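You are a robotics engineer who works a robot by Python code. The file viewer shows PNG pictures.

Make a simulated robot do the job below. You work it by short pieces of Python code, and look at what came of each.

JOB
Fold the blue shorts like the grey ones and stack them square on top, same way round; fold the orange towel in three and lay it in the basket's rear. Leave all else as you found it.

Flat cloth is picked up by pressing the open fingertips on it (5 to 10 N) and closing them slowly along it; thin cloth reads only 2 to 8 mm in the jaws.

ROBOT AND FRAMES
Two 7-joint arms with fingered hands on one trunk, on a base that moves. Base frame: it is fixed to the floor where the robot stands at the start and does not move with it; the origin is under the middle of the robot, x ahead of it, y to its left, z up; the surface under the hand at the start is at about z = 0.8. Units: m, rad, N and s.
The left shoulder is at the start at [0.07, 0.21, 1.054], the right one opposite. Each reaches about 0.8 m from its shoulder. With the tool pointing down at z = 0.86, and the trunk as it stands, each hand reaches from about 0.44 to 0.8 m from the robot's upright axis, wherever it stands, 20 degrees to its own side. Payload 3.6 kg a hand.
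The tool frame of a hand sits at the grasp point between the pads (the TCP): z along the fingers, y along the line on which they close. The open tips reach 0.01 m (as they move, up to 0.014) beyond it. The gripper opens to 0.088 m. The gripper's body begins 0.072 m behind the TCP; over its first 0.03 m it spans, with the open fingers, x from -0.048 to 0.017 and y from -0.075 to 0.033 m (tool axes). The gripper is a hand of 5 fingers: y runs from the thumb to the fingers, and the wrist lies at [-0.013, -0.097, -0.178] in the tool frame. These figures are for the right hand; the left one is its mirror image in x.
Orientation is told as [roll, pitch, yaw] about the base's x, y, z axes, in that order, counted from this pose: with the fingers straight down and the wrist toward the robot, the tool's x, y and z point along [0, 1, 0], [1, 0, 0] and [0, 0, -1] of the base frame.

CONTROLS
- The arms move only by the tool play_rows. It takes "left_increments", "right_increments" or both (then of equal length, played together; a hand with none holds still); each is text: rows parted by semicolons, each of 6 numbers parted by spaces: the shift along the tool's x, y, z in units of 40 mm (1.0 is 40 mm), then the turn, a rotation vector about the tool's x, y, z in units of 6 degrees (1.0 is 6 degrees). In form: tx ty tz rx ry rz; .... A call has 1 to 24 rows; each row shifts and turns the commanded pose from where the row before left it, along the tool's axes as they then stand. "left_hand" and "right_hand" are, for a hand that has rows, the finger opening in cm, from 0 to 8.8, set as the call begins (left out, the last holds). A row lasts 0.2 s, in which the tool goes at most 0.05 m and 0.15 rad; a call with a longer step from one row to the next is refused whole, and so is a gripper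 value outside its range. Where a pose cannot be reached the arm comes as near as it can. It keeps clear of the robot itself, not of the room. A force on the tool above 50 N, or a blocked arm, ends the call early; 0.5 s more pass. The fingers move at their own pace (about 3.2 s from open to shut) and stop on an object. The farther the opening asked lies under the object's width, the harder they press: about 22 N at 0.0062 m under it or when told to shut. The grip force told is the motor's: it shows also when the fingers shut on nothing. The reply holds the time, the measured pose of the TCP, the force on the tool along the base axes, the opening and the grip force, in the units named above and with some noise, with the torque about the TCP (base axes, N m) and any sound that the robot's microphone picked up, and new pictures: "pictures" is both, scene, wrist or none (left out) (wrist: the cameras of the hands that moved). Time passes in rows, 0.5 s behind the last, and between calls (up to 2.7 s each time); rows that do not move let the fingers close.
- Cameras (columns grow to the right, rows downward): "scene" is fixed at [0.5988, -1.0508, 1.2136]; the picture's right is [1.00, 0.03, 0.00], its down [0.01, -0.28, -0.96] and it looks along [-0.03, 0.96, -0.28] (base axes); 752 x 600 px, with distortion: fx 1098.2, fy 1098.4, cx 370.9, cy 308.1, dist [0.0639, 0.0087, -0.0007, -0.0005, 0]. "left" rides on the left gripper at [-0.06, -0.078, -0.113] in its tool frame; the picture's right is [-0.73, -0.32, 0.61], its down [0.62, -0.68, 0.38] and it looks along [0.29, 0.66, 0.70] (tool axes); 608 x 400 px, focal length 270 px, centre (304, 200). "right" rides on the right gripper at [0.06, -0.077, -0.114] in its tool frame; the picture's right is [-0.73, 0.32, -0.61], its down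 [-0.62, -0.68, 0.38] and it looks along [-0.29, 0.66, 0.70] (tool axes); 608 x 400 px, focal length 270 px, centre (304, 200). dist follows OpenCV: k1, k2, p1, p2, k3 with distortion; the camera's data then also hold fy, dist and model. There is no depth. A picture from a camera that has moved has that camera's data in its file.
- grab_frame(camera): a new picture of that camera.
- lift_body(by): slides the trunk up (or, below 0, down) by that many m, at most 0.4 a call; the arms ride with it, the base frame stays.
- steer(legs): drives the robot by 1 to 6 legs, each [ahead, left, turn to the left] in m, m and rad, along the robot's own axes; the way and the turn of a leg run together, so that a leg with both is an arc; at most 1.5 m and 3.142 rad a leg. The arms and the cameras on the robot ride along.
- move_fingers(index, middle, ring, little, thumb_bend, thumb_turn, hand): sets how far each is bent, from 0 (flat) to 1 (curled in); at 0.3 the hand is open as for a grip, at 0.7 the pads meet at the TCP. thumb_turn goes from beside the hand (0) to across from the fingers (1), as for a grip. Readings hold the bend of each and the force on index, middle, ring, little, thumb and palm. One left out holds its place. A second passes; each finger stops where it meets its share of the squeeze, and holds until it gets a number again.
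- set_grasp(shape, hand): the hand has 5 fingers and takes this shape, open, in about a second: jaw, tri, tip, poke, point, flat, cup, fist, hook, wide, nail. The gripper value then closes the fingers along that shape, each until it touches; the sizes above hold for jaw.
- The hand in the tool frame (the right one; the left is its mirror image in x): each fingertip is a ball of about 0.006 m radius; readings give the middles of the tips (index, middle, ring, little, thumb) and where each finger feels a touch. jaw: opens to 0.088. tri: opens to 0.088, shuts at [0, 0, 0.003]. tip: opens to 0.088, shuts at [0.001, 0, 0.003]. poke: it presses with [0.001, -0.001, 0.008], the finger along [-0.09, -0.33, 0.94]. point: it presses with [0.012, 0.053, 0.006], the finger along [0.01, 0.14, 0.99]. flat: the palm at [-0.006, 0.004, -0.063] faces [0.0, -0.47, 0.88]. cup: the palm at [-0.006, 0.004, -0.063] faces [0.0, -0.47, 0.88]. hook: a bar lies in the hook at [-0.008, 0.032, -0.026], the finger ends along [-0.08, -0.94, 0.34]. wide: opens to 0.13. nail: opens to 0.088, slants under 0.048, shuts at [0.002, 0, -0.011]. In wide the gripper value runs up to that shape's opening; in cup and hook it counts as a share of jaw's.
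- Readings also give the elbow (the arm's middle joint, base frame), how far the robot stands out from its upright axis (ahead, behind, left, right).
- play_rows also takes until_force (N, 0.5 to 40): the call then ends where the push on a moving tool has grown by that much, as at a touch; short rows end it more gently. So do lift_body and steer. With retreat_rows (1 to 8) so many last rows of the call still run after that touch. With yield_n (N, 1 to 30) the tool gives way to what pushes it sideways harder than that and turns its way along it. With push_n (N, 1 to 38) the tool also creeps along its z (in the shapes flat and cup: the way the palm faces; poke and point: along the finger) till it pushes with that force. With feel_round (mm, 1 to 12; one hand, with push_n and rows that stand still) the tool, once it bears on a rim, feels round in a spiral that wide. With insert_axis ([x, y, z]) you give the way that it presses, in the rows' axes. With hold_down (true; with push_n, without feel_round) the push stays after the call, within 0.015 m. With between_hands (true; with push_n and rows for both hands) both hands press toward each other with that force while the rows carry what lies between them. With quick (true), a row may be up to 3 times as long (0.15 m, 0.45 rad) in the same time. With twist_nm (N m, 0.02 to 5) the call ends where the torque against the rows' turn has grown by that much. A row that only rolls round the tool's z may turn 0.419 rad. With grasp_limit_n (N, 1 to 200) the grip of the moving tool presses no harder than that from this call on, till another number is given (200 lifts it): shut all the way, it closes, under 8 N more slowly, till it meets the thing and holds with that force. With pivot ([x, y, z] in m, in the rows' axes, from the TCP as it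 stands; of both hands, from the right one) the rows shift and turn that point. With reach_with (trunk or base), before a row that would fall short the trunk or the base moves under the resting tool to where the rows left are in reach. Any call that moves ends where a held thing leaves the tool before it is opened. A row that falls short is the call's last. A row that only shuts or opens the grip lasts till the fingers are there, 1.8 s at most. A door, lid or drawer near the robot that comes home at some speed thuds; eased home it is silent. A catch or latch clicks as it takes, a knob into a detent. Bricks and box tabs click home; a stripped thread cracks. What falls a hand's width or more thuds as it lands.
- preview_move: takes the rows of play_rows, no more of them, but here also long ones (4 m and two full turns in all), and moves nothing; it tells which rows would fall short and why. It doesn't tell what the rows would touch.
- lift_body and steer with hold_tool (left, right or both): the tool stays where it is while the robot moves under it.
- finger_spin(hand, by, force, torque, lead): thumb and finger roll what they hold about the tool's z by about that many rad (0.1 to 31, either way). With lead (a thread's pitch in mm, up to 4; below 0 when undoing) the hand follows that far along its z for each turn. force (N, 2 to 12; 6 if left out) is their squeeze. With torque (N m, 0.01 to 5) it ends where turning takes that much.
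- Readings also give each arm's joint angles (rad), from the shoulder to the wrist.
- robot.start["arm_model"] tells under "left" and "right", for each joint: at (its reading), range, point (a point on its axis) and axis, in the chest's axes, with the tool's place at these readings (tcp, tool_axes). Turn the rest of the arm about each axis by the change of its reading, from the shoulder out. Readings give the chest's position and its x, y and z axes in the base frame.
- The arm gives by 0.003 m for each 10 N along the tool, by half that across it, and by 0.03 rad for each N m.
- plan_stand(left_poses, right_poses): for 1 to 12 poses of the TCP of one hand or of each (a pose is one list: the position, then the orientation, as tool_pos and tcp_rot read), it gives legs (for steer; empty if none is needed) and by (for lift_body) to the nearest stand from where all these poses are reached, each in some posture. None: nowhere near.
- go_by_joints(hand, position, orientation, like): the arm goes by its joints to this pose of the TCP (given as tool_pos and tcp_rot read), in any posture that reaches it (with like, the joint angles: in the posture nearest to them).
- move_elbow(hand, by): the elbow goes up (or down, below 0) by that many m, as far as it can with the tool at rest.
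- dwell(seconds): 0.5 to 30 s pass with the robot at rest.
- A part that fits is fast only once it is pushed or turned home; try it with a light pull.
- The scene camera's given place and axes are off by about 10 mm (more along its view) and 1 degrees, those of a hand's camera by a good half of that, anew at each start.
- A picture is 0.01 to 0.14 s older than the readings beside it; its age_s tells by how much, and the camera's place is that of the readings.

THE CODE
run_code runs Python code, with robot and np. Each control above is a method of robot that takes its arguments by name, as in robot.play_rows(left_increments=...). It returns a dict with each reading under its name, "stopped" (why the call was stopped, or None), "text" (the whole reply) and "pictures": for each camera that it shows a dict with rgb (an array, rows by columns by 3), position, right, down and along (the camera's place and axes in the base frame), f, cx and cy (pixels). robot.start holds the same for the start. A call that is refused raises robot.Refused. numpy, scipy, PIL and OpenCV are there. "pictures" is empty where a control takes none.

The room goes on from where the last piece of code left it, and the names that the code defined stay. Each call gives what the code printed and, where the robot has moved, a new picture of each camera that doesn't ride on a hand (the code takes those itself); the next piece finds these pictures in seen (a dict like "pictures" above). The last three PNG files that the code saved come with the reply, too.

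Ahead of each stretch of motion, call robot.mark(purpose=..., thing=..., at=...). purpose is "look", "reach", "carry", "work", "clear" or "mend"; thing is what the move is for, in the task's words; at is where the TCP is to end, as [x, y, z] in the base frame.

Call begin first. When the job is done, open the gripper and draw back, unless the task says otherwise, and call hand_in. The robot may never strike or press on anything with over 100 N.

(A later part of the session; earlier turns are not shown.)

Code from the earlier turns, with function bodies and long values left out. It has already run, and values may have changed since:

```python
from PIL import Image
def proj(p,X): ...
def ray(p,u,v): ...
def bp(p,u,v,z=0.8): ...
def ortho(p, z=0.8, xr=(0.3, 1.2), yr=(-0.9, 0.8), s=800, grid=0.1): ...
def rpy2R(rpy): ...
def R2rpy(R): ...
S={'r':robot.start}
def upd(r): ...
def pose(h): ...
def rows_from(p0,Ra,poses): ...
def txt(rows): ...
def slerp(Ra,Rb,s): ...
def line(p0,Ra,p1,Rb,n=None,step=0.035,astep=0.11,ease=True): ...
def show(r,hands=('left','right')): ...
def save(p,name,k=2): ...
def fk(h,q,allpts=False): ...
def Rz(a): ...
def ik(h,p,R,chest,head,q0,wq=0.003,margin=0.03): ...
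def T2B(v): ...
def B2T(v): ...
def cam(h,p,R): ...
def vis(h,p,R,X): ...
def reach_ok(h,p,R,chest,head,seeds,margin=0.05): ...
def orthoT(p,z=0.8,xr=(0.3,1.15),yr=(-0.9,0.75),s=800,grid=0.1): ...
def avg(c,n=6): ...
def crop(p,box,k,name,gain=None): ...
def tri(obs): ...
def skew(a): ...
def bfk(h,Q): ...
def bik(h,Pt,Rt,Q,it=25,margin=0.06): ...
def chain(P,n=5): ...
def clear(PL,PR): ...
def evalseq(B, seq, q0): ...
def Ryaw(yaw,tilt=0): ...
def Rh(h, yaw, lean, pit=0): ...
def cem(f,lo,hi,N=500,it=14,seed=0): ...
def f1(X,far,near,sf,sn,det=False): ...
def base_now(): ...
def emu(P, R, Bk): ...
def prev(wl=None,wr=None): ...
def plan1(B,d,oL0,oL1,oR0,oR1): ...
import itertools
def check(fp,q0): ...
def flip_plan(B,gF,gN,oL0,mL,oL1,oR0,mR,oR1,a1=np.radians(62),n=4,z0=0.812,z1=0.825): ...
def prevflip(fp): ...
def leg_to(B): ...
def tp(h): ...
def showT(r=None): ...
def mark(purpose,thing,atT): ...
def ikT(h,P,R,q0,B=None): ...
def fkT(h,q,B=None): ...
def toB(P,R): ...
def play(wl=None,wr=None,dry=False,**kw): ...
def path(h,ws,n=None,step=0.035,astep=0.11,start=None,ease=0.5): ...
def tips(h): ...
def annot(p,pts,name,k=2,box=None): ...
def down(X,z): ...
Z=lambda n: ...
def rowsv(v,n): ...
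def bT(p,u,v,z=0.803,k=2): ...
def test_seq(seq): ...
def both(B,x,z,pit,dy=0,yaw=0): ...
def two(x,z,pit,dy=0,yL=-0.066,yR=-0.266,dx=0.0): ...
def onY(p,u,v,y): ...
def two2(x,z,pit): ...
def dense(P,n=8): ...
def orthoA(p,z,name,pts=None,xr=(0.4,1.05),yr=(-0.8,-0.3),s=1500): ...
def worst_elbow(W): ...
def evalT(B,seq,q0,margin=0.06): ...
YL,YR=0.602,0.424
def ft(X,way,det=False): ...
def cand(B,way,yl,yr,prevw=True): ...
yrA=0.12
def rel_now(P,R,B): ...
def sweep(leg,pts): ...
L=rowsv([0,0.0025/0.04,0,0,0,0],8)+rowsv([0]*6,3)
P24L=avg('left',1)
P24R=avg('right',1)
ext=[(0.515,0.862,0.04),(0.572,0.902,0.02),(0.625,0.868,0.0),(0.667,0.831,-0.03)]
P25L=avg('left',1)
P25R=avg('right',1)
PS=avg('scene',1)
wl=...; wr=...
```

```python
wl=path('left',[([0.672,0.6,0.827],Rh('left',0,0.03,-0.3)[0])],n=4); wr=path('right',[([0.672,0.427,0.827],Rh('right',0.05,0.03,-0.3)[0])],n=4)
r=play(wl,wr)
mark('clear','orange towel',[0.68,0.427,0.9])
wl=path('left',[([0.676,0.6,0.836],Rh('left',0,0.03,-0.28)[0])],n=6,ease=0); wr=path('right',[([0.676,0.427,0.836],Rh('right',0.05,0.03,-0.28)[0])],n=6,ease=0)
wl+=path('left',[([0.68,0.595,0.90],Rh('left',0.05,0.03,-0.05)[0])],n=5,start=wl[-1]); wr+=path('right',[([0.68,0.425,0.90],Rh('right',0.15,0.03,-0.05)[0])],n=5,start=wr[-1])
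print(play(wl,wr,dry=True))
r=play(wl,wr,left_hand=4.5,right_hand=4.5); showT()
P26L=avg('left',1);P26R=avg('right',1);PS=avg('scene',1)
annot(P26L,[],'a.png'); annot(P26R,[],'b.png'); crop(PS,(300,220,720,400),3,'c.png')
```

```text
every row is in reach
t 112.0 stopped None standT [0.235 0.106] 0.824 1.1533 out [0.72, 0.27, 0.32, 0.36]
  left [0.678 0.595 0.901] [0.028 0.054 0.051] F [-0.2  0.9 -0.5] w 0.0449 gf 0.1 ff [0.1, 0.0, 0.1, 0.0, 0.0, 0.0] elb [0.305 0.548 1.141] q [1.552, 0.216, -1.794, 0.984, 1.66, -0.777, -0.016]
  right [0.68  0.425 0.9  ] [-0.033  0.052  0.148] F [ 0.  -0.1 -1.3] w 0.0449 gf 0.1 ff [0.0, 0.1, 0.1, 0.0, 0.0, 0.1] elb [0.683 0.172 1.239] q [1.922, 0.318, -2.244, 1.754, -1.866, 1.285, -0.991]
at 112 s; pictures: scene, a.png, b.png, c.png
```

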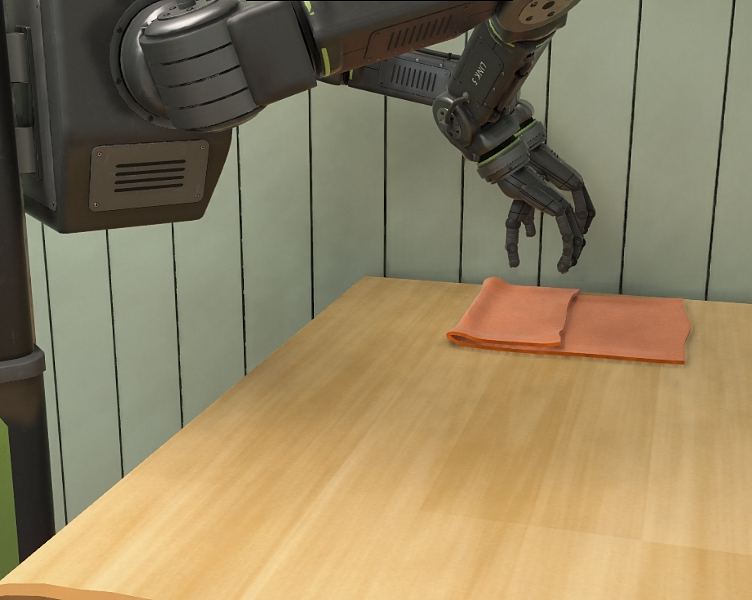

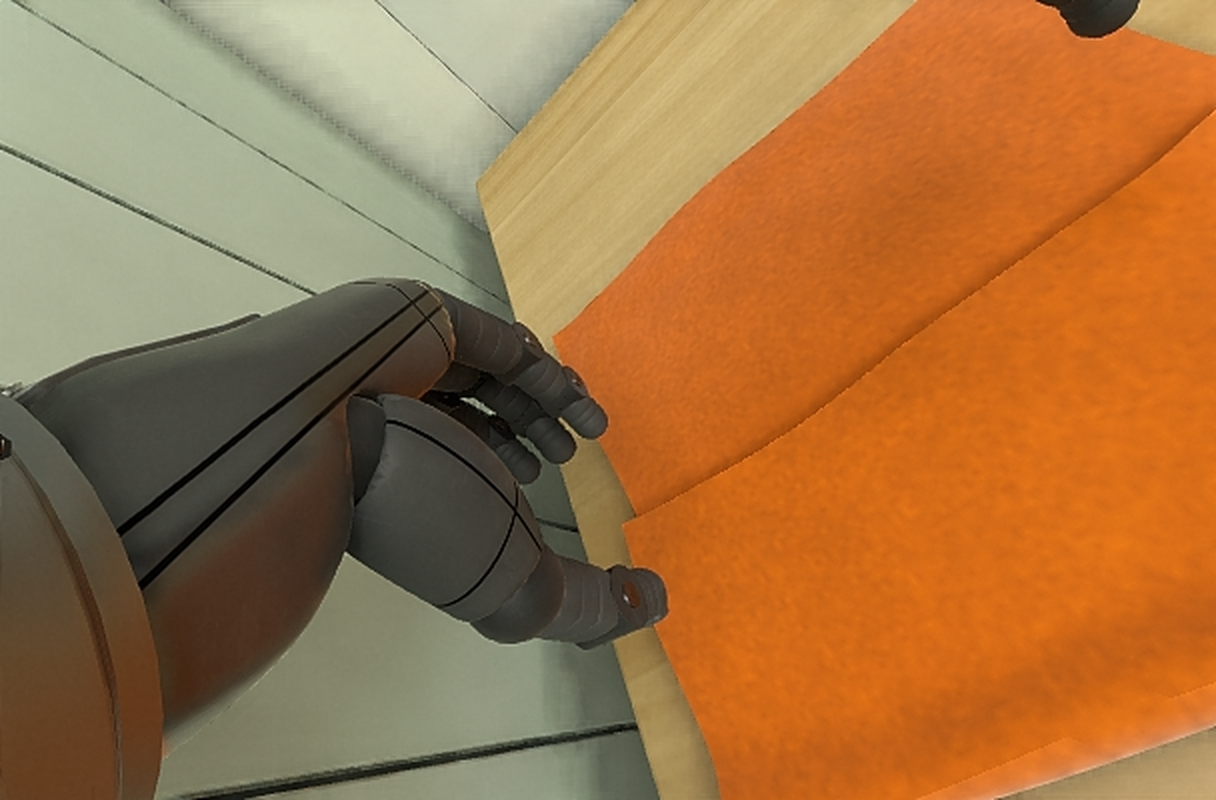

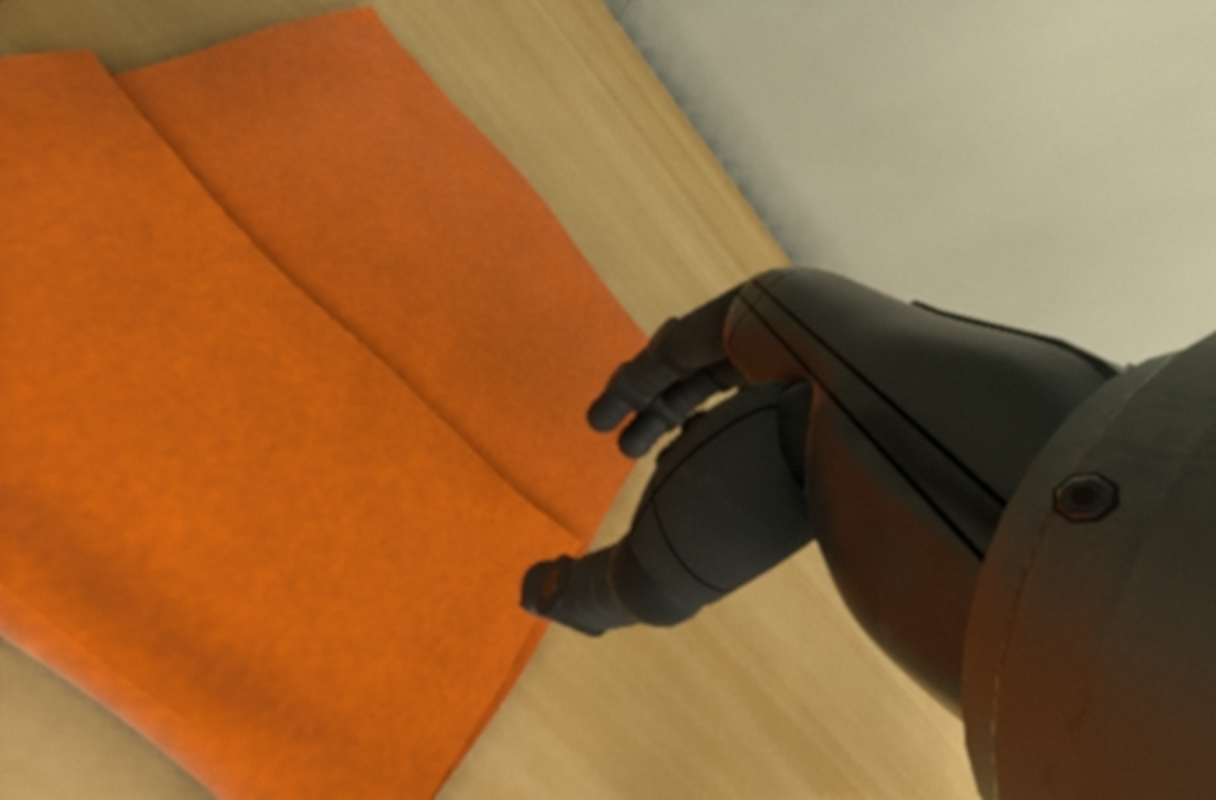

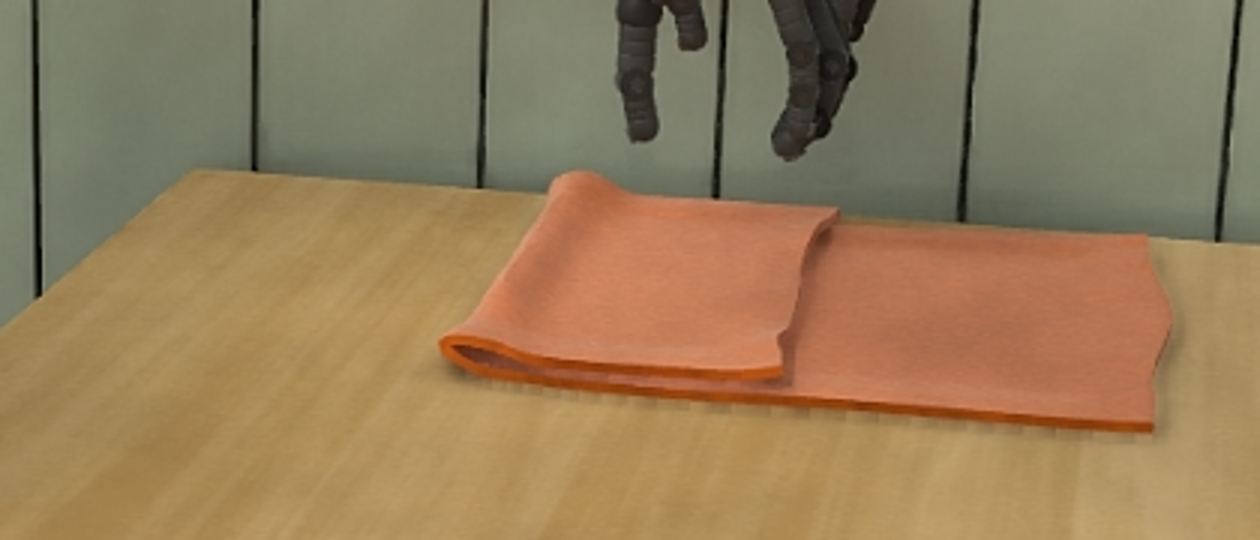

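```python
a=orthoA(P26L,0.807,None,None,xr=(0.5,0.95),yr=(0.3,0.75));b_=orthoA(P26R,0.807,None,None,xr=(0.5,0.95),yr=(0.3,0.75))
im=Image.new('RGB',(a.width*2,a.height));im.paste(a,(0,0));im.paste(b_,(a.width,0));im.save('a.png')
print('flap edge',onY(PS,300+782/3,220+373/3,0.378),'fold',onY(PS,300+440/3,220+348/3,0.375))
qLn=np.array(S['r']['left_joint angles']);qRn=np.array(S['r']['right_joint angles'])
b,hd,cz=base_now(); YL=0.598
wayB=[(0.837,0.81,0),(0.713,0.91,0.1),(0.615,0.84,0.3),(0.645,0.9,0.1),(0.645,0.815,0)]
for B in itertools.product([0.25,0.28],[0.09,0.12],[0.3,0.4,0.5]):
    cand(list(B),wayB,0.03,0.35)
```

```text
flap edge [0.71  0.378 0.81 ] fold [0.573 0.375 0.809]
[0.25, 0.12, 0.4] 0.03 0.35 err 0.008 cl 0.17 elb 0.647 ['every row is in reach']
at 112 s; pictures: scene, a.png
```

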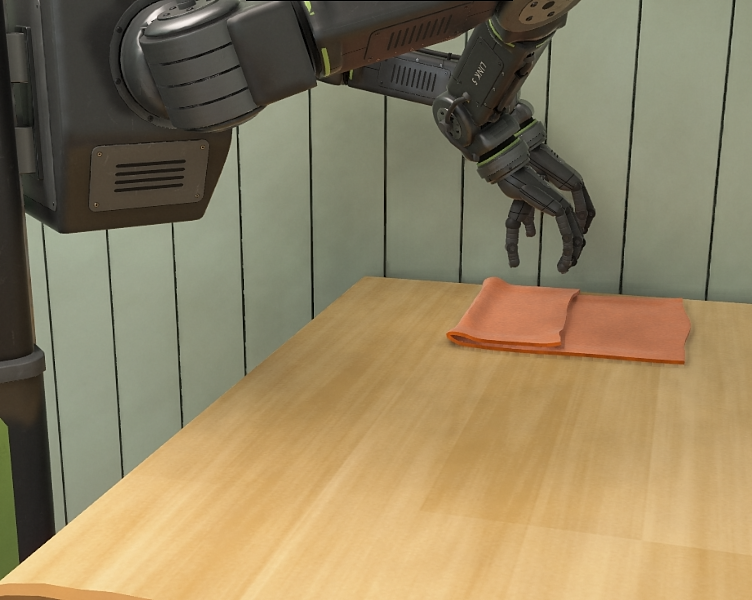

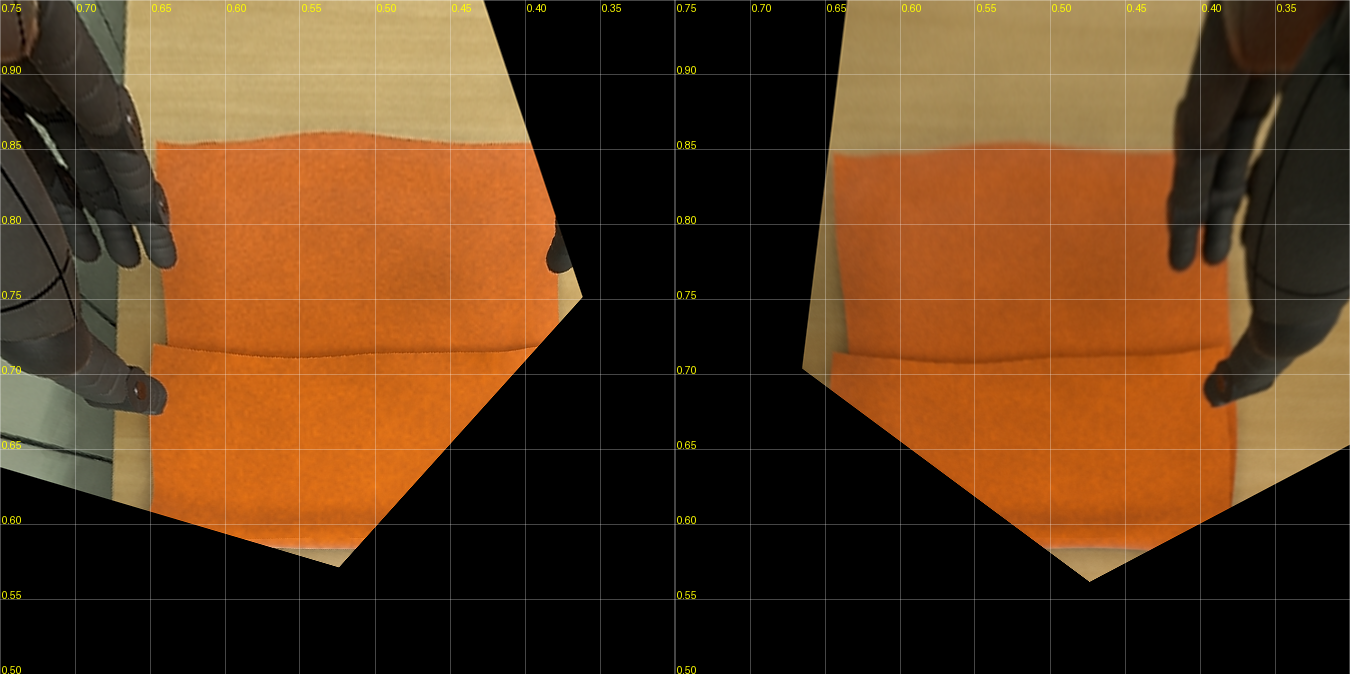

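```python
wayB=[(0.839,0.9,0),(0.839,0.81,0),(0.78,0.865,0.03),(0.72,0.903,0.1),(0.633,0.835,0.3),(0.65,0.9,0.1),(0.65,0.815,0)]
for B in [[0.25,0.10,0.4],[0.25,0.11,0.45],[0.27,0.10,0.45],[0.27,0.11,0.5],[0.24,0.10,0.35],[0.28,0.11,0.55]]:
  for yr in [0.25,0.4]:
    d=ft(np.array([[*B,cz,0.03,yr]]),wayB,det=True); Bk=np.r_[B,cz]
    print(B,yr,d[0].round(3),d[2].round(3),[t[:75] for t in test_seq([(Bk,[x,YL,z],Rh('left',0.03,0.03,p)[0],[x,YR,z],Rh('right',yr,0.03,p)[0]) for x,z,p in wayB])])
```

```text
[0.25, 0.1, 0.4] 0.25 [0.014] [0.627] ['left : row 2 (row 2: the arm is stretched; short by 0.019 m and 0.0 rad; an']
[0.25, 0.1, 0.4] 0.4 [0.005] [0.627] ['left : row 2 (row 2: the arm is stretched; short by 0.019 m and 0.0 rad; an']
[0.25, 0.11, 0.45] 0.25 [0.135] [0.56] ['left : row 2 (row 2: the arm is stretched; short by 0.04 m and 0.0 rad; ano']
[0.25, 0.11, 0.45] 0.4 [0.135] [0.56] ['left : row 2 (row 2: the arm is stretched; short by 0.04 m and 0.0 rad; ano']
[0.27, 0.1, 0.45] 0.25 [0.018] [0.626] ['every row is in reach']
[0.27, 0.1, 0.45] 0.4 [0.003] [0.626] ['every row is in reach']
[0.27, 0.11, 0.5] 0.25 [0.012] [0.633] ['left : row 2 (row 2: the arm is stretched; short by 0.012 m and 0.0 rad; an']
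[0.27, 0.11, 0.5] 0.4 [0.004] [0.633] ['left : row 2 (row 2: the arm is stretched; short by 0.012 m and 0.0 rad; an']
[0.24, 0.1, 0.35] 0.25 [0.017] [0.627] ['left : row 2 (row 2: the arm is stretched; short by 0.012 m and 0.0 rad; an', 'right : row 2 (row 2: joint 2 at its end ; short by 0.09 m and 0.0 rad; ano']
[0.24, 0.1, 0.35] 0.4 [0.011] [0.627] ['left : row 2 (row 2: the arm is stretched; short by 0.012 m and 0.0 rad; an', 'right : row 2 (row 2: joint 2 at its end ; short by 0.047 m and 0.0 rad; an']
[0.28, 0.11, 0.55] 0.25 [0.011] [0.631] ['left : row 2 (row 2: the arm is stretched; short by 0.019 m and 0.0 rad; an']
[0.28, 0.11, 0.55] 0.4 [0.005] [0.631] ['left : row 2 (row 2: the arm is stretched; short by 0.019 m and 0.0 rad; an']
at 112 s; pictures: scene
```

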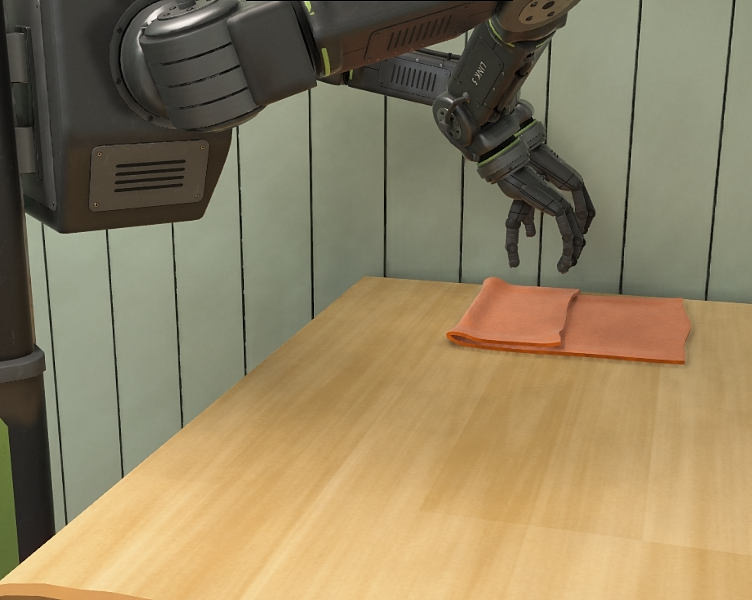

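```python
okB=None
for B in [[0.282,0.105,0.44],[0.275,0.105,0.44],[0.28,0.10,0.46]]:
    res_=[]
    for dx,dh in [(0,0),(-0.006,0.01),(0.006,-0.01)]:
        Bk=np.r_[np.array(B)+[dx,0,dh],cz]
        res_.append(test_seq([(Bk,[x,YL,z],Rh('left',0.03,0.03,p)[0],[x,YR,z],Rh('right',0.35,0.03,p)[0]) for x,z,p in wayB]))
    print(B,[[t[:75] for t in q] for q in res_])
    if okB is None and all(q==['every row is in reach'] for q in res_): okB=B
if okB:
    mark('reach','orange towel, far edge',[0.839,0.424,0.81])
    r=upd(robot.steer(legs=[leg_to(okB)])); showT()
```

```text
[0.282, 0.105, 0.44] [['every row is in reach'], ['every row is in reach'], ['every row is in reach']]
[0.275, 0.105, 0.44] [['every row is in reach'], ['every row is in reach'], ['every row is in reach']]
[0.28, 0.1, 0.46] [['every row is in reach'], ['every row is in reach'], ['every row is in reach']]
t 113.7 stopped None standT [0.282 0.104] 0.442 1.1533 out [0.72, 0.27, 0.32, 0.35]
  left [0.875 0.392 0.901] [ 0.028  0.054 -0.333] F [ 0.7  0.6 -0.3] w 0.0449 gf 0.0 ff [0.1, 0.1, 0.1, 0.0, 0.0, 0.1] elb [0.512 0.487 1.141] q [1.552, 0.22, -1.794, 0.99, 1.658, -0.777, -0.012]
  right [0.814 0.234 0.9  ] [-0.035  0.051 -0.232] F [0.3 0.2 0.4] w 0.0448 gf 0.1 ff [0.0, 0.1, 0.0, 0.0, 0.2, 0.0] elb [ 0.723 -0.003  1.239] q [1.922, 0.316, -2.244, 1.754, -1.866, 1.286, -0.991]
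at 114 s; pictures: scene
```

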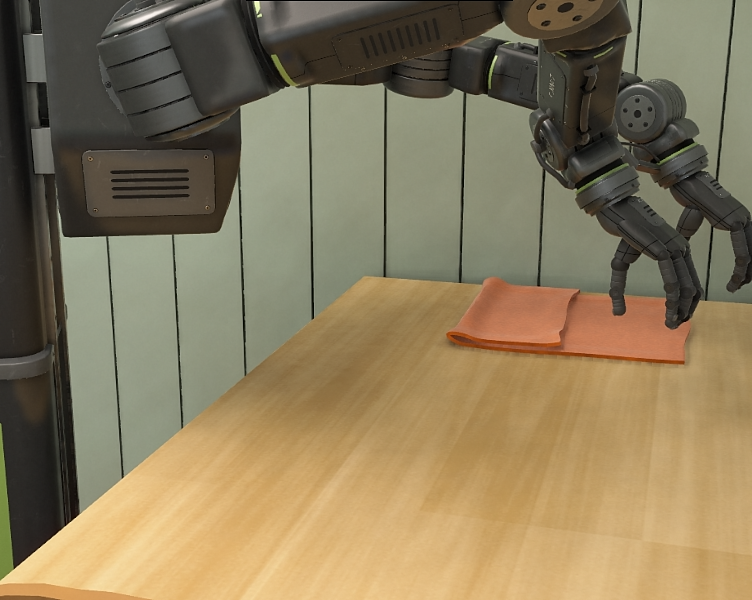

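```python
RLb=Rh('left',0.03,0.03,0.005)[0]; RRb=Rh('right',0.33,0.03,0.005)[0]
wl=path('left',[([0.842,0.58,0.87],RLb),([0.838,0.598,0.835],RLb)],n=10);wr=path('right',[([0.838,0.41,0.87],RRb),([0.839,0.428,0.835],RRb)],n=10)
print(play(wl,wr,dry=True))
r=play(wl,wr); showT()
P27L=avg('left',1);P27R=avg('right',1)
annot(P27L,[(down(tips('left'),0.803),'lime')],'a.png'); annot(P27R,[(down(tips('right'),0.803),'lime')],'b.png')
```

```text
every row is in reach
t 116.9 stopped None standT [0.282 0.105] 0.442 1.1523 out [0.78, 0.27, 0.38, 0.27]
  left [0.838 0.597 0.835] [ 0.03  -0.005  0.03 ] F [1.  0.9 0.4] w 0.0449 gf 0.1 ff [0.0, 0.1, 0.0, 0.0, 0.0, 0.1] elb [0.463 0.54  1.099] q [1.403, 0.449, -1.768, 0.78, 1.693, -0.62, -0.112]
  right [0.84  0.428 0.835] [-0.03  -0.002  0.326] F [-0.3  1.1 -0.4] w 0.0448 gf 0.1 ff [0.0, 0.1, 0.0, 0.1, 0.0, 0.0] elb [0.681 0.117 1.107] q [1.452, -0.082, -1.911, 0.909, -2.149, 1.051, -1.747]
at 117 s; pictures: scene, a.png, b.png
```

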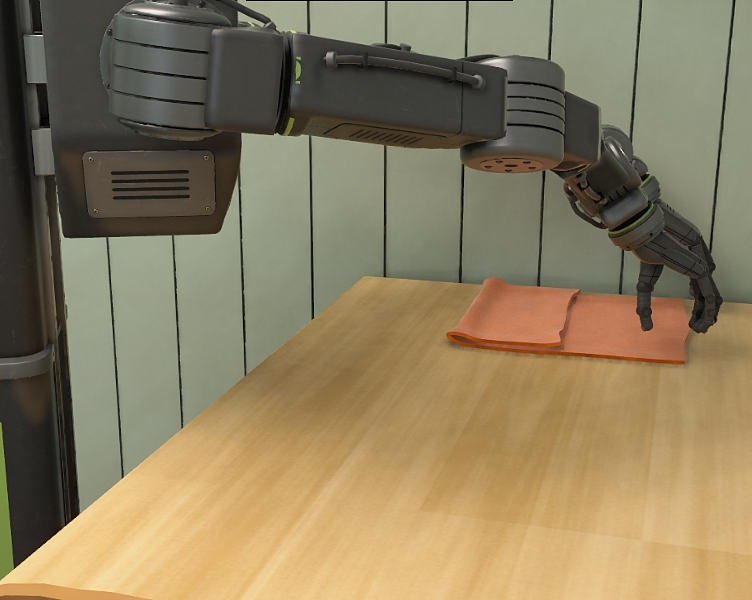

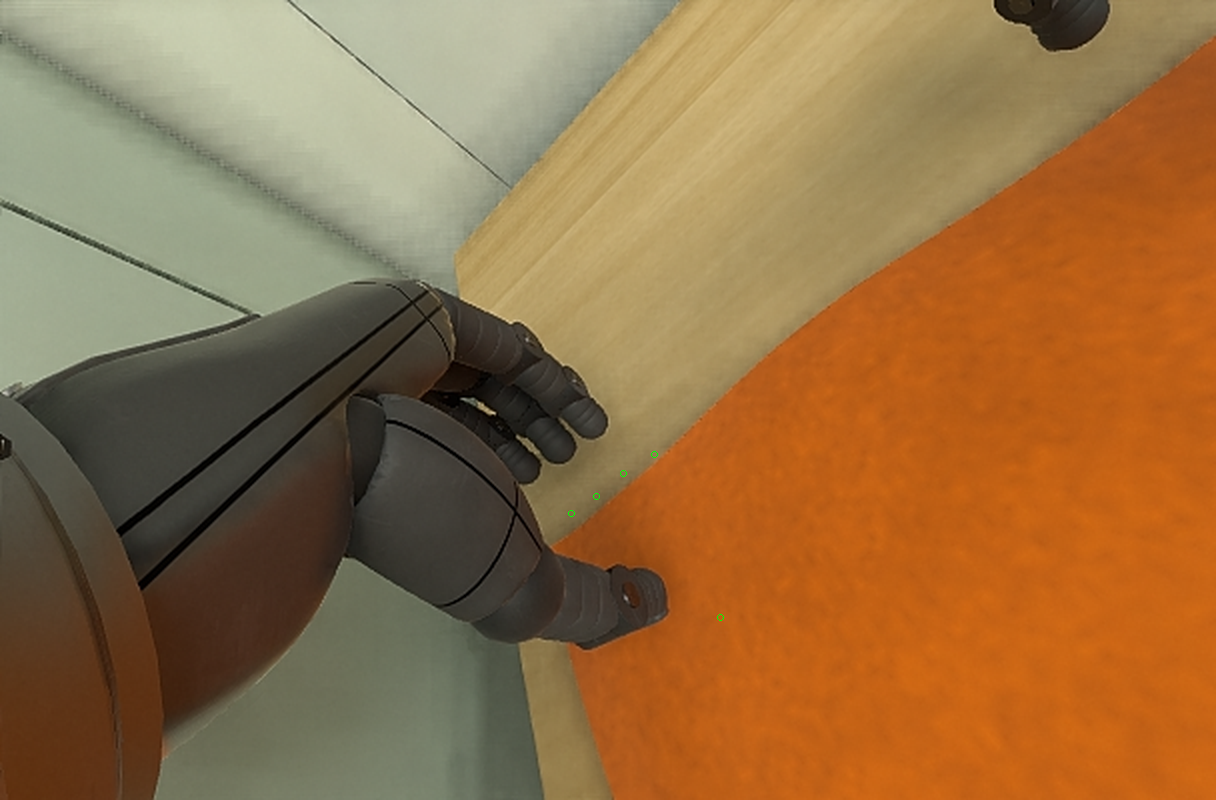

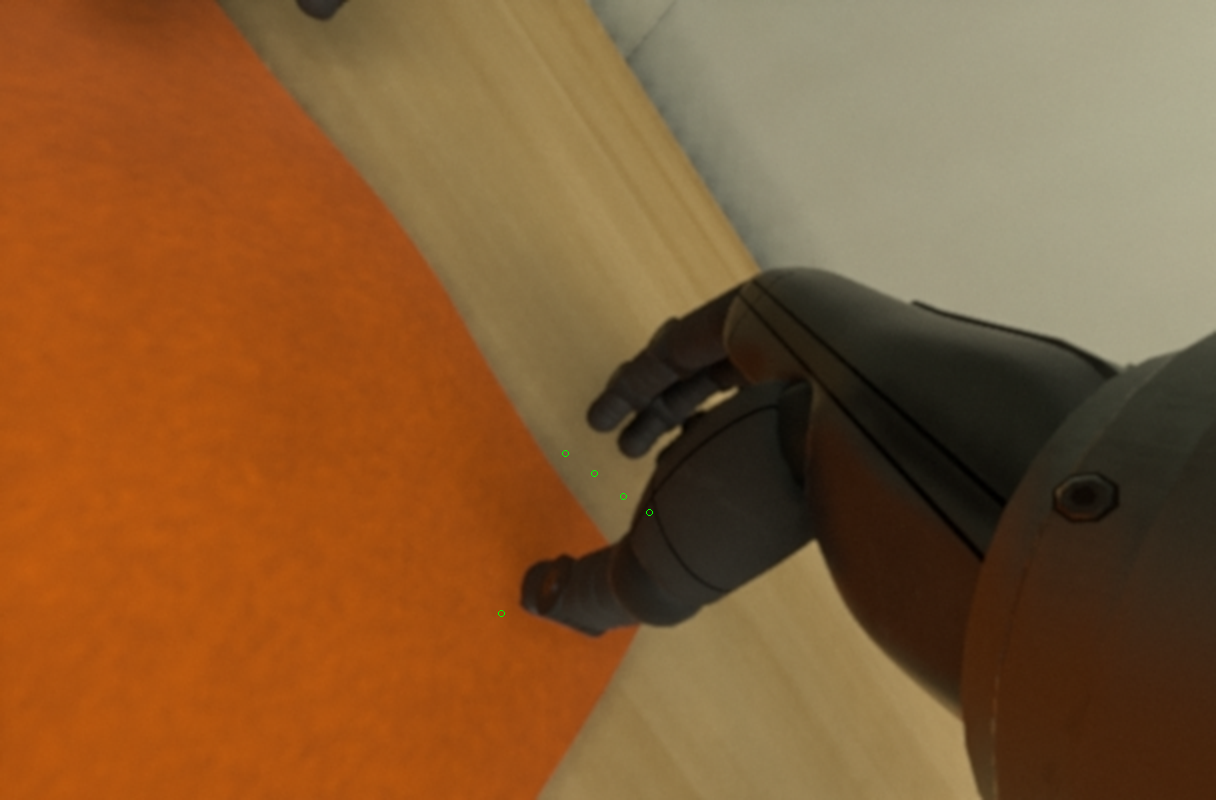

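```python
wl=path('left',[([0.840,0.598,0.817],RLb)],n=2);wr=path('right',[([0.841,0.428,0.817],RRb)],n=2)
r=play(wl,wr)
r=upd(robot.play_rows(left_increments=Z(5),right_increments=Z(5),push_n=7)); showT(); print(tips('left'),tips('right'))
mark('work','orange towel: pinch the far edge',[0.822,0.422,0.811])
L=rowsv([0,-0.0025/0.04,0,0,0,0],8)+rowsv([0]*6,3)
r=upd(robot.play_rows(left_increments=txt(L),right_increments=txt(L),left_hand=0,right_hand=0,push_n=7)); showT(); print(tips('left'),tips('right'))
P28L=avg('left',1);P28R=avg('right',1);PS=avg('scene',1)
annot(P28L,[],'a.png'); annot(P28R,[],'b.png'); crop(PS,(330,220,750,400),3,'c.png')
```

```text
t 118.9 stopped None standT [0.281 0.103] 0.442 1.1534 out [0.78, 0.27, 0.36, 0.27]
  left [0.84  0.597 0.812] [ 0.031 -0.004  0.03 ] F [0.9 0.2 6.5] w 0.0448 gf 0.1 ff [0.0, 0.1, 0.0, 0.0, 0.0, 0.1] elb [0.472 0.525 1.081] q [1.335, 0.386, -1.721, 0.651, 1.731, -0.607, -0.216]
  right [0.84  0.427 0.812] [-0.031 -0.007  0.335] F [0.3 0.6 7.2] w 0.0442 gf 0.0 ff [0.0, 0.0, 0.0, 0.0, 0.1, 0.1] elb [0.674 0.121 1.086] q [1.375, -0.099, -1.873, 0.838, -2.222, 1.023, -1.775]
[[0.867 0.594 0.809]
 [0.869 0.608 0.809]
 [0.869 0.622 0.813]
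 [0.869 0.634 0.823]
 [0.811 0.596 0.81 ]] [[0.864 0.441 0.809]
 [0.87  0.429 0.809]
 [0.875 0.415 0.813]
 [0.881 0.404 0.823]
 [0.814 0.418 0.808]]
t 121.6 stopped None standT [0.281 0.104] 0.442 1.1532 out [0.74, 0.27, 0.4, 0.27]
  left [0.82  0.597 0.812] [ 0.031 -0.005  0.03 ] F [1.4 0.8 5.4] w 0.0 gf 21.7 ff [0.0, 0.1, 0.0, 0.1, 0.0, 0.0] elb [0.45 0.55 1.09] q [1.367, 0.501, -1.782, 0.862, 1.635, -0.565, -0.054]
  right [0.822 0.421 0.812] [-0.031 -0.011  0.335] F [0.9 0.4 6.1] w 0.0 gf 22.1 ff [0.0, 0.0, 0.0, 0.0, 0.0, 0.0] elb [0.683 0.11  1.091] q [1.396, -0.054, -1.888, 0.99, -2.26, 1.077, -1.676]
[[0.823 0.591 0.808]
 [0.823 0.604 0.808]
 [0.821 0.621 0.812]
 [0.819 0.631 0.825]
 [0.81  0.596 0.809]] [[0.824 0.428 0.808]
 [0.828 0.413 0.808]
 [0.829 0.399 0.813]
 [0.834 0.388 0.823]
 [0.813 0.418 0.809]]
at 122 s; pictures: scene, a.png, b.png, c.png
```

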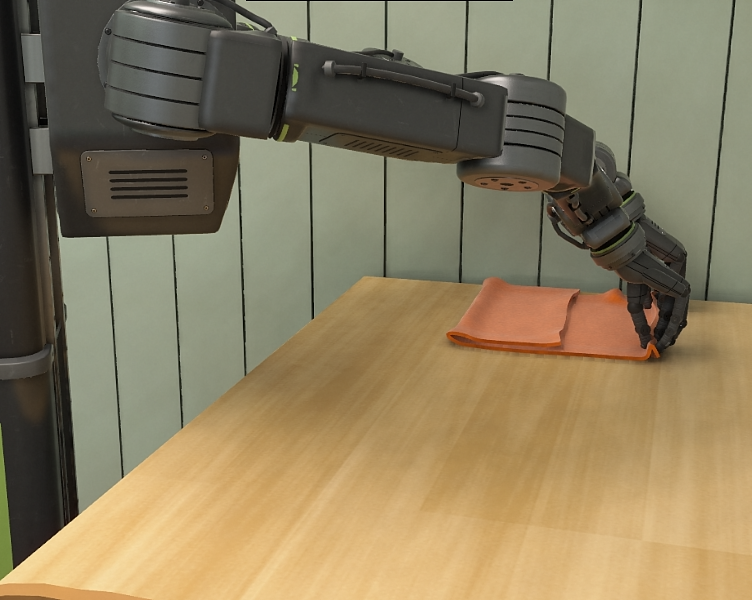

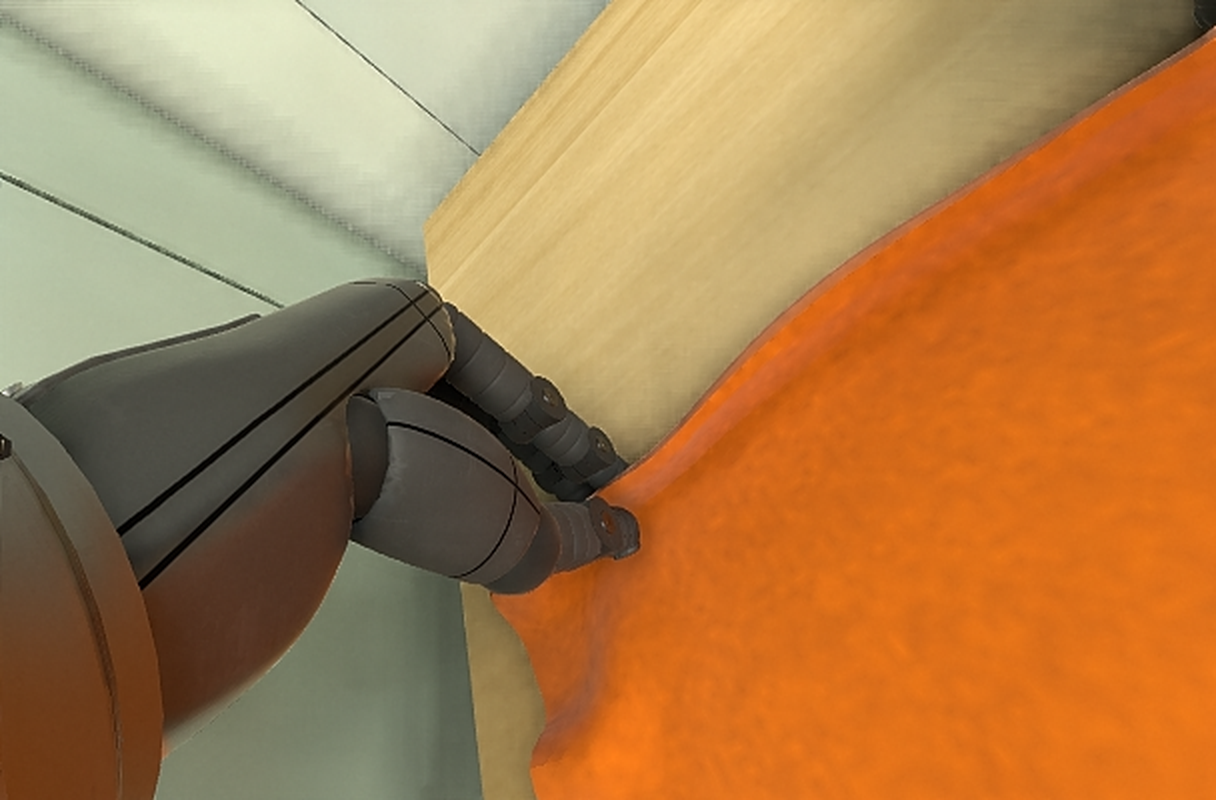

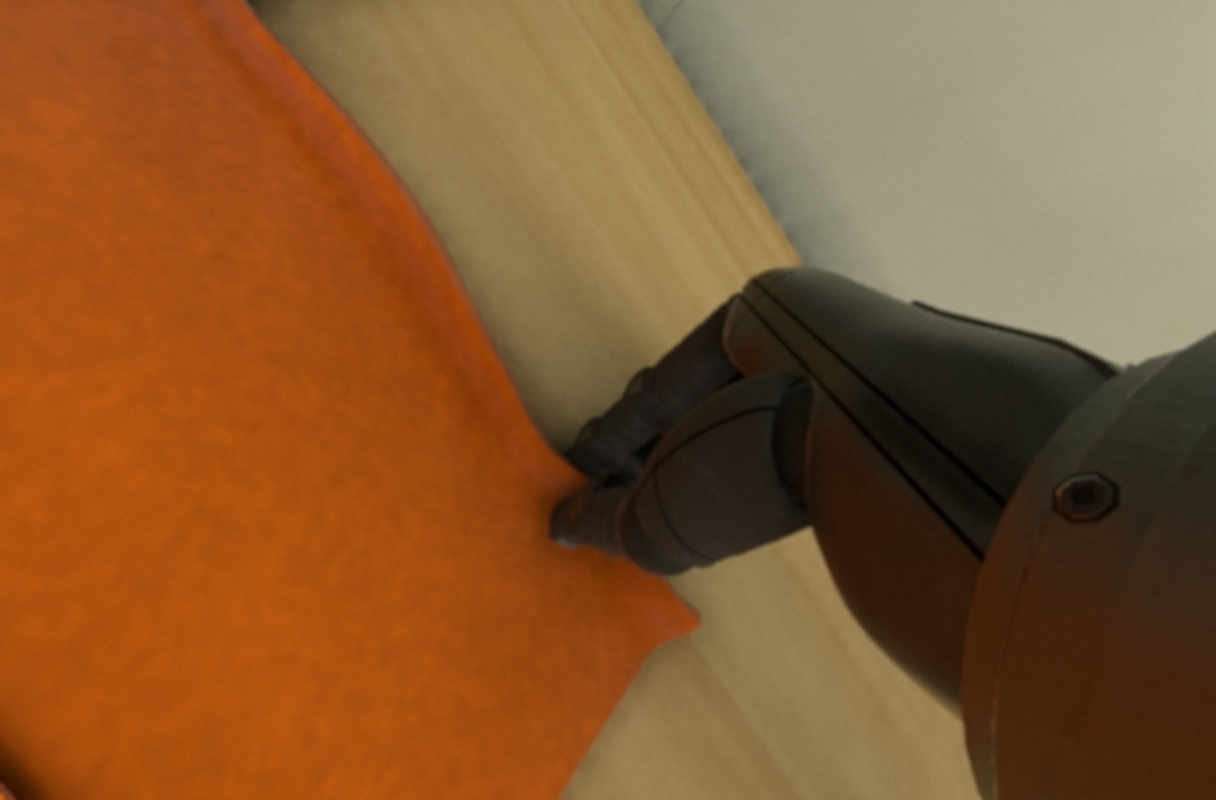

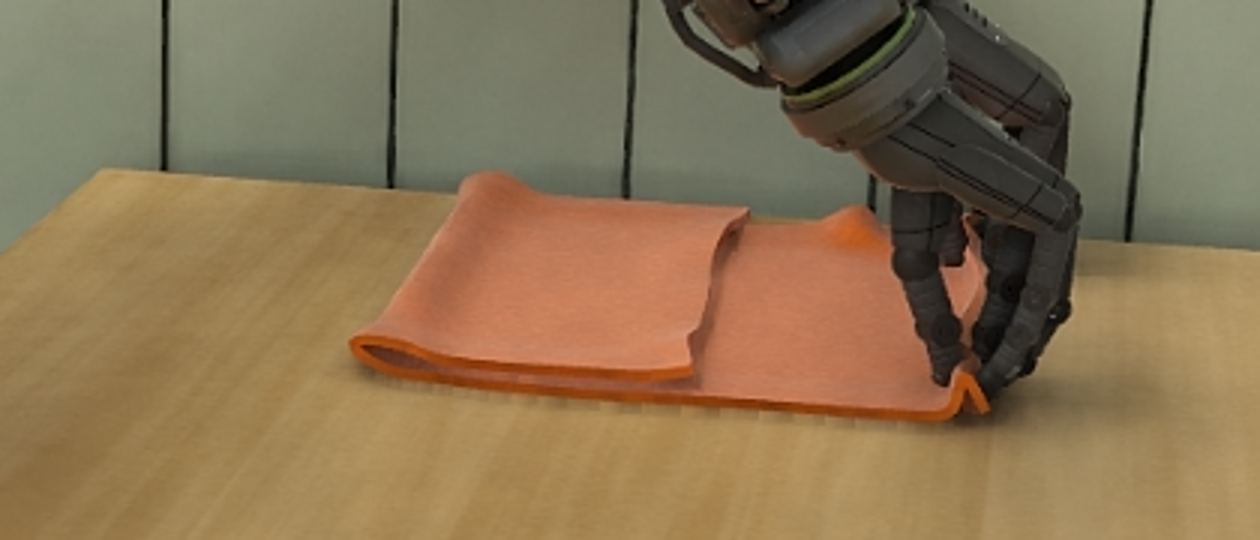

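```python
ext=[(0.788,0.862,0.03),(0.730,0.903,0.1),(0.680,0.874,0.2),(0.639,0.837,0.35)]
wl=path('left',[([x,0.597,z],Rh('left',0.02,0.03,p)[0]) for x,z,p in ext],n=18,ease=0.3)
wr=path('right',[([x+0.001,0.421,z],Rh('right',0.33-(0.82-x)*0.7,0.03,p)[0]) for x,z,p in ext],n=18,ease=0.3)
pv=play(wl,wr,dry=True);print(pv)
if pv=='every row is in reach':
    mark('work','orange towel: fold the far third over',[0.64,0.421,0.837])
    r=play(wl,wr); showT()
P29L=avg('left',1);P29R=avg('right',1);PS=avg('scene',1)
annot(P29L,[],'a.png'); annot(P29R,[],'b.png'); crop(PS,(330,220,750,400),3,'c.png')
```

```text
right hand would fall short: row 17, 18 (row 17: joint 2, 6 at its end (1 is at the shoulder); short by 0.009 m and 0.035 rad; the last pose is in reach with the trunk moved by -0.35 m; with reach_with the robot looks for a place from which the rows are in reach)
at 122 s; pictures: scene, a.png, b.png, c.png
```

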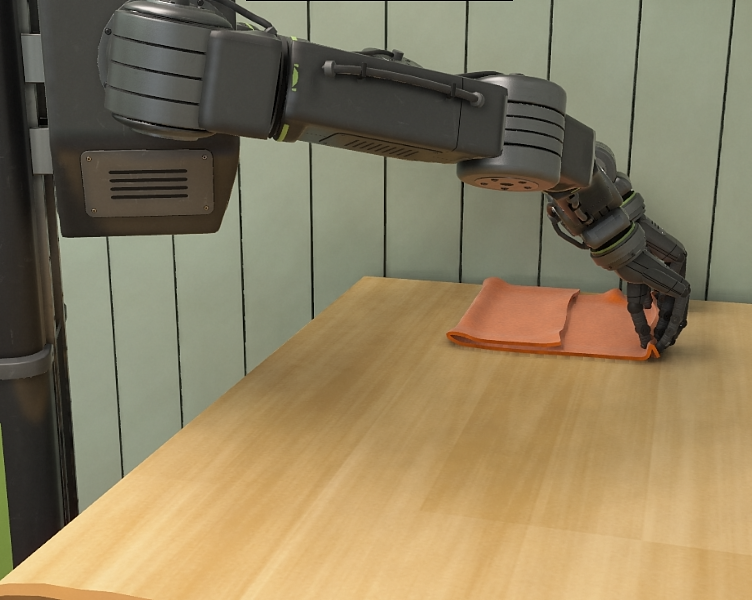

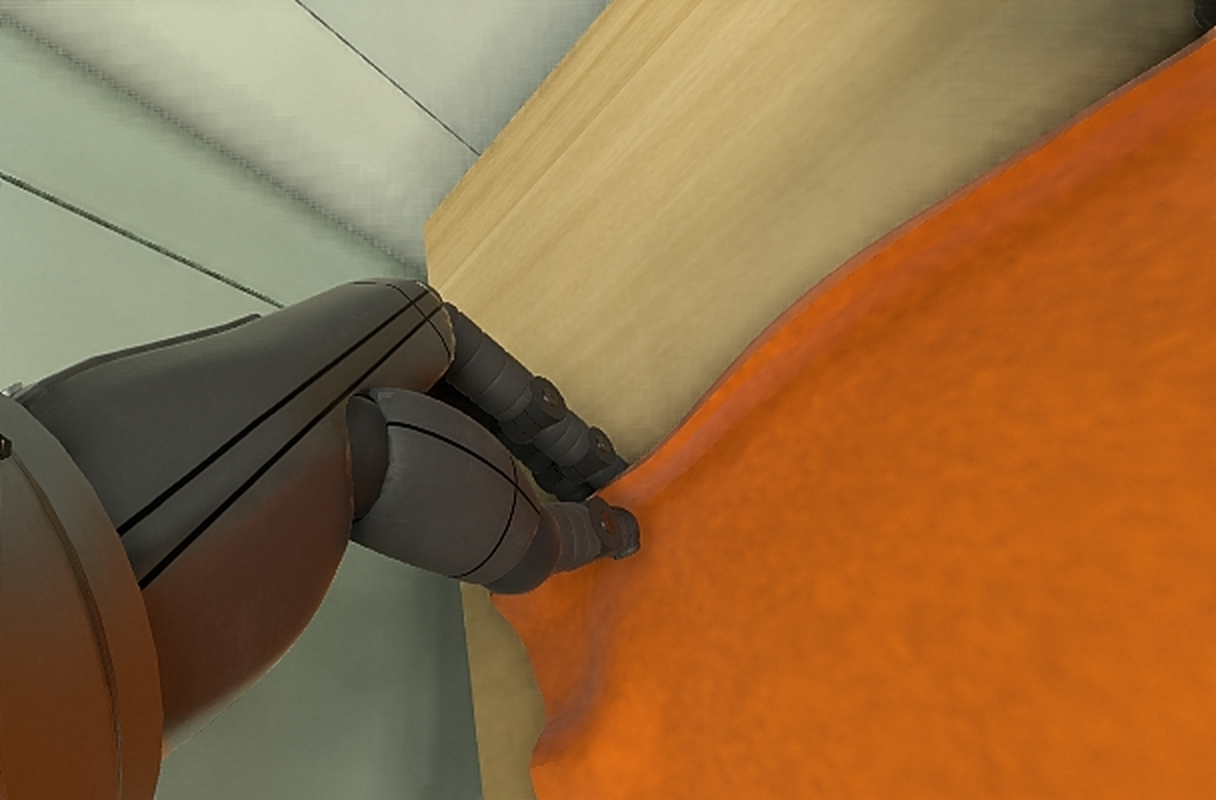

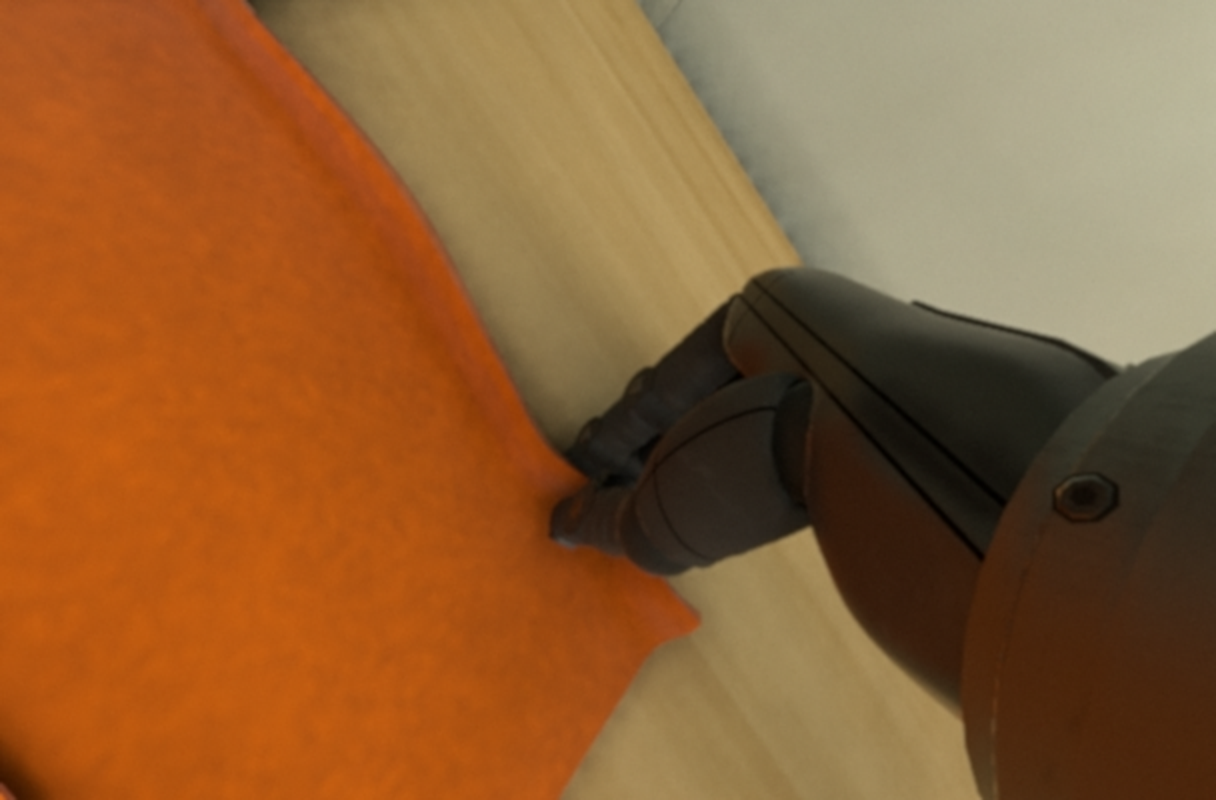

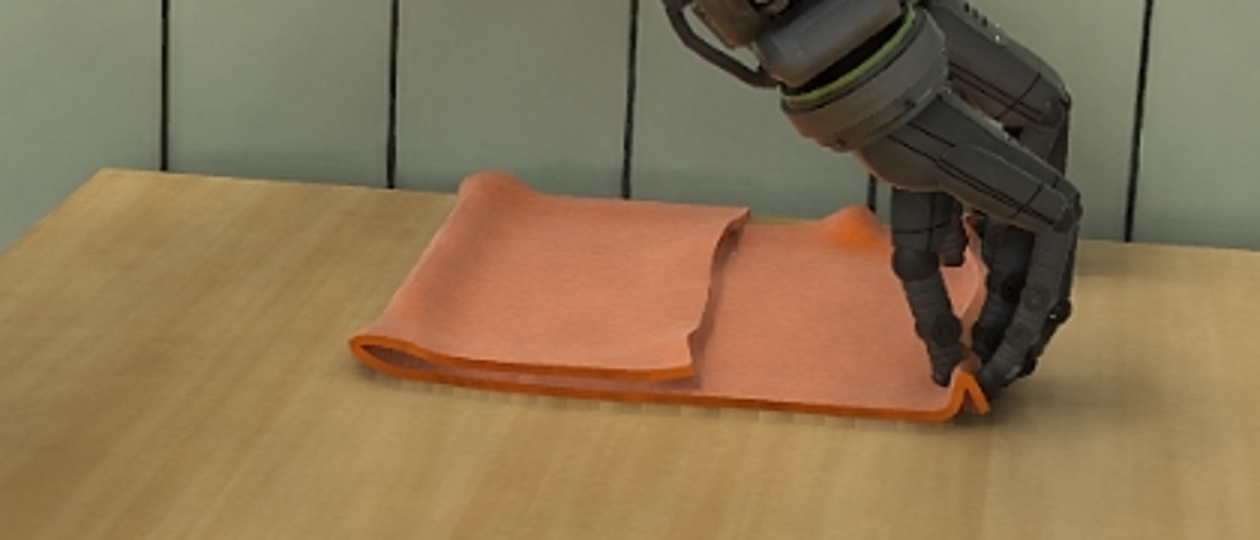

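```python
ext=[(0.788,0.862,0.03),(0.730,0.903,0.1),(0.680,0.874,0.2),(0.639,0.837,0.32)]
wl=path('left',[([x,0.597,z],Rh('left',0.02,0.03,p)[0]) for x,z,p in ext],n=18,ease=0.3)
wr=path('right',[([x+0.001,0.421,z],Rh('right',0.35,0.03,p)[0]) for x,z,p in ext],n=18,ease=0.3)
pv=play(wl,wr,dry=True);print(pv)
if pv=='every row is in reach':
    mark('work','orange towel: fold the far third over',[0.64,0.421,0.837])
    r=play(wl,wr); showT()
P29L=avg('left',1);P29R=avg('right',1);PS=avg('scene',1)
annot(P29L,[],'a.png'); annot(P29R,[],'b.png'); crop(PS,(330,220,750,400),3,'c.png')
```

```text
every row is in reach
t 126.4 stopped None standT [0.281 0.105] 0.442 1.1536 out [0.57, 0.27, 0.56, 0.28]
  left [0.639 0.597 0.834] [ 0.03  -0.321  0.023] F [0.3 0.3 0.2] w 0.0 gf 21.7 ff [0.1, 0.1, 0.1, 0.0, 0.0, 0.1] elb [0.228 0.625 1.103] q [1.152, 1.269, -1.662, 1.854, 0.429, -0.284, 0.958]
  right [0.64  0.421 0.834] [-0.03  -0.316  0.349] F [1.  1.1 0.3] w 0.0 gf 22.2 ff [0.0, 0.0, 0.0, 0.0, 0.0, 0.0] elb [0.623 0.182 1.172] q [1.707, -0.384, -2.286, 1.585, -2.279, 1.412, -0.77]
at 126 s; pictures: scene, a.png, b.png, c.png
```

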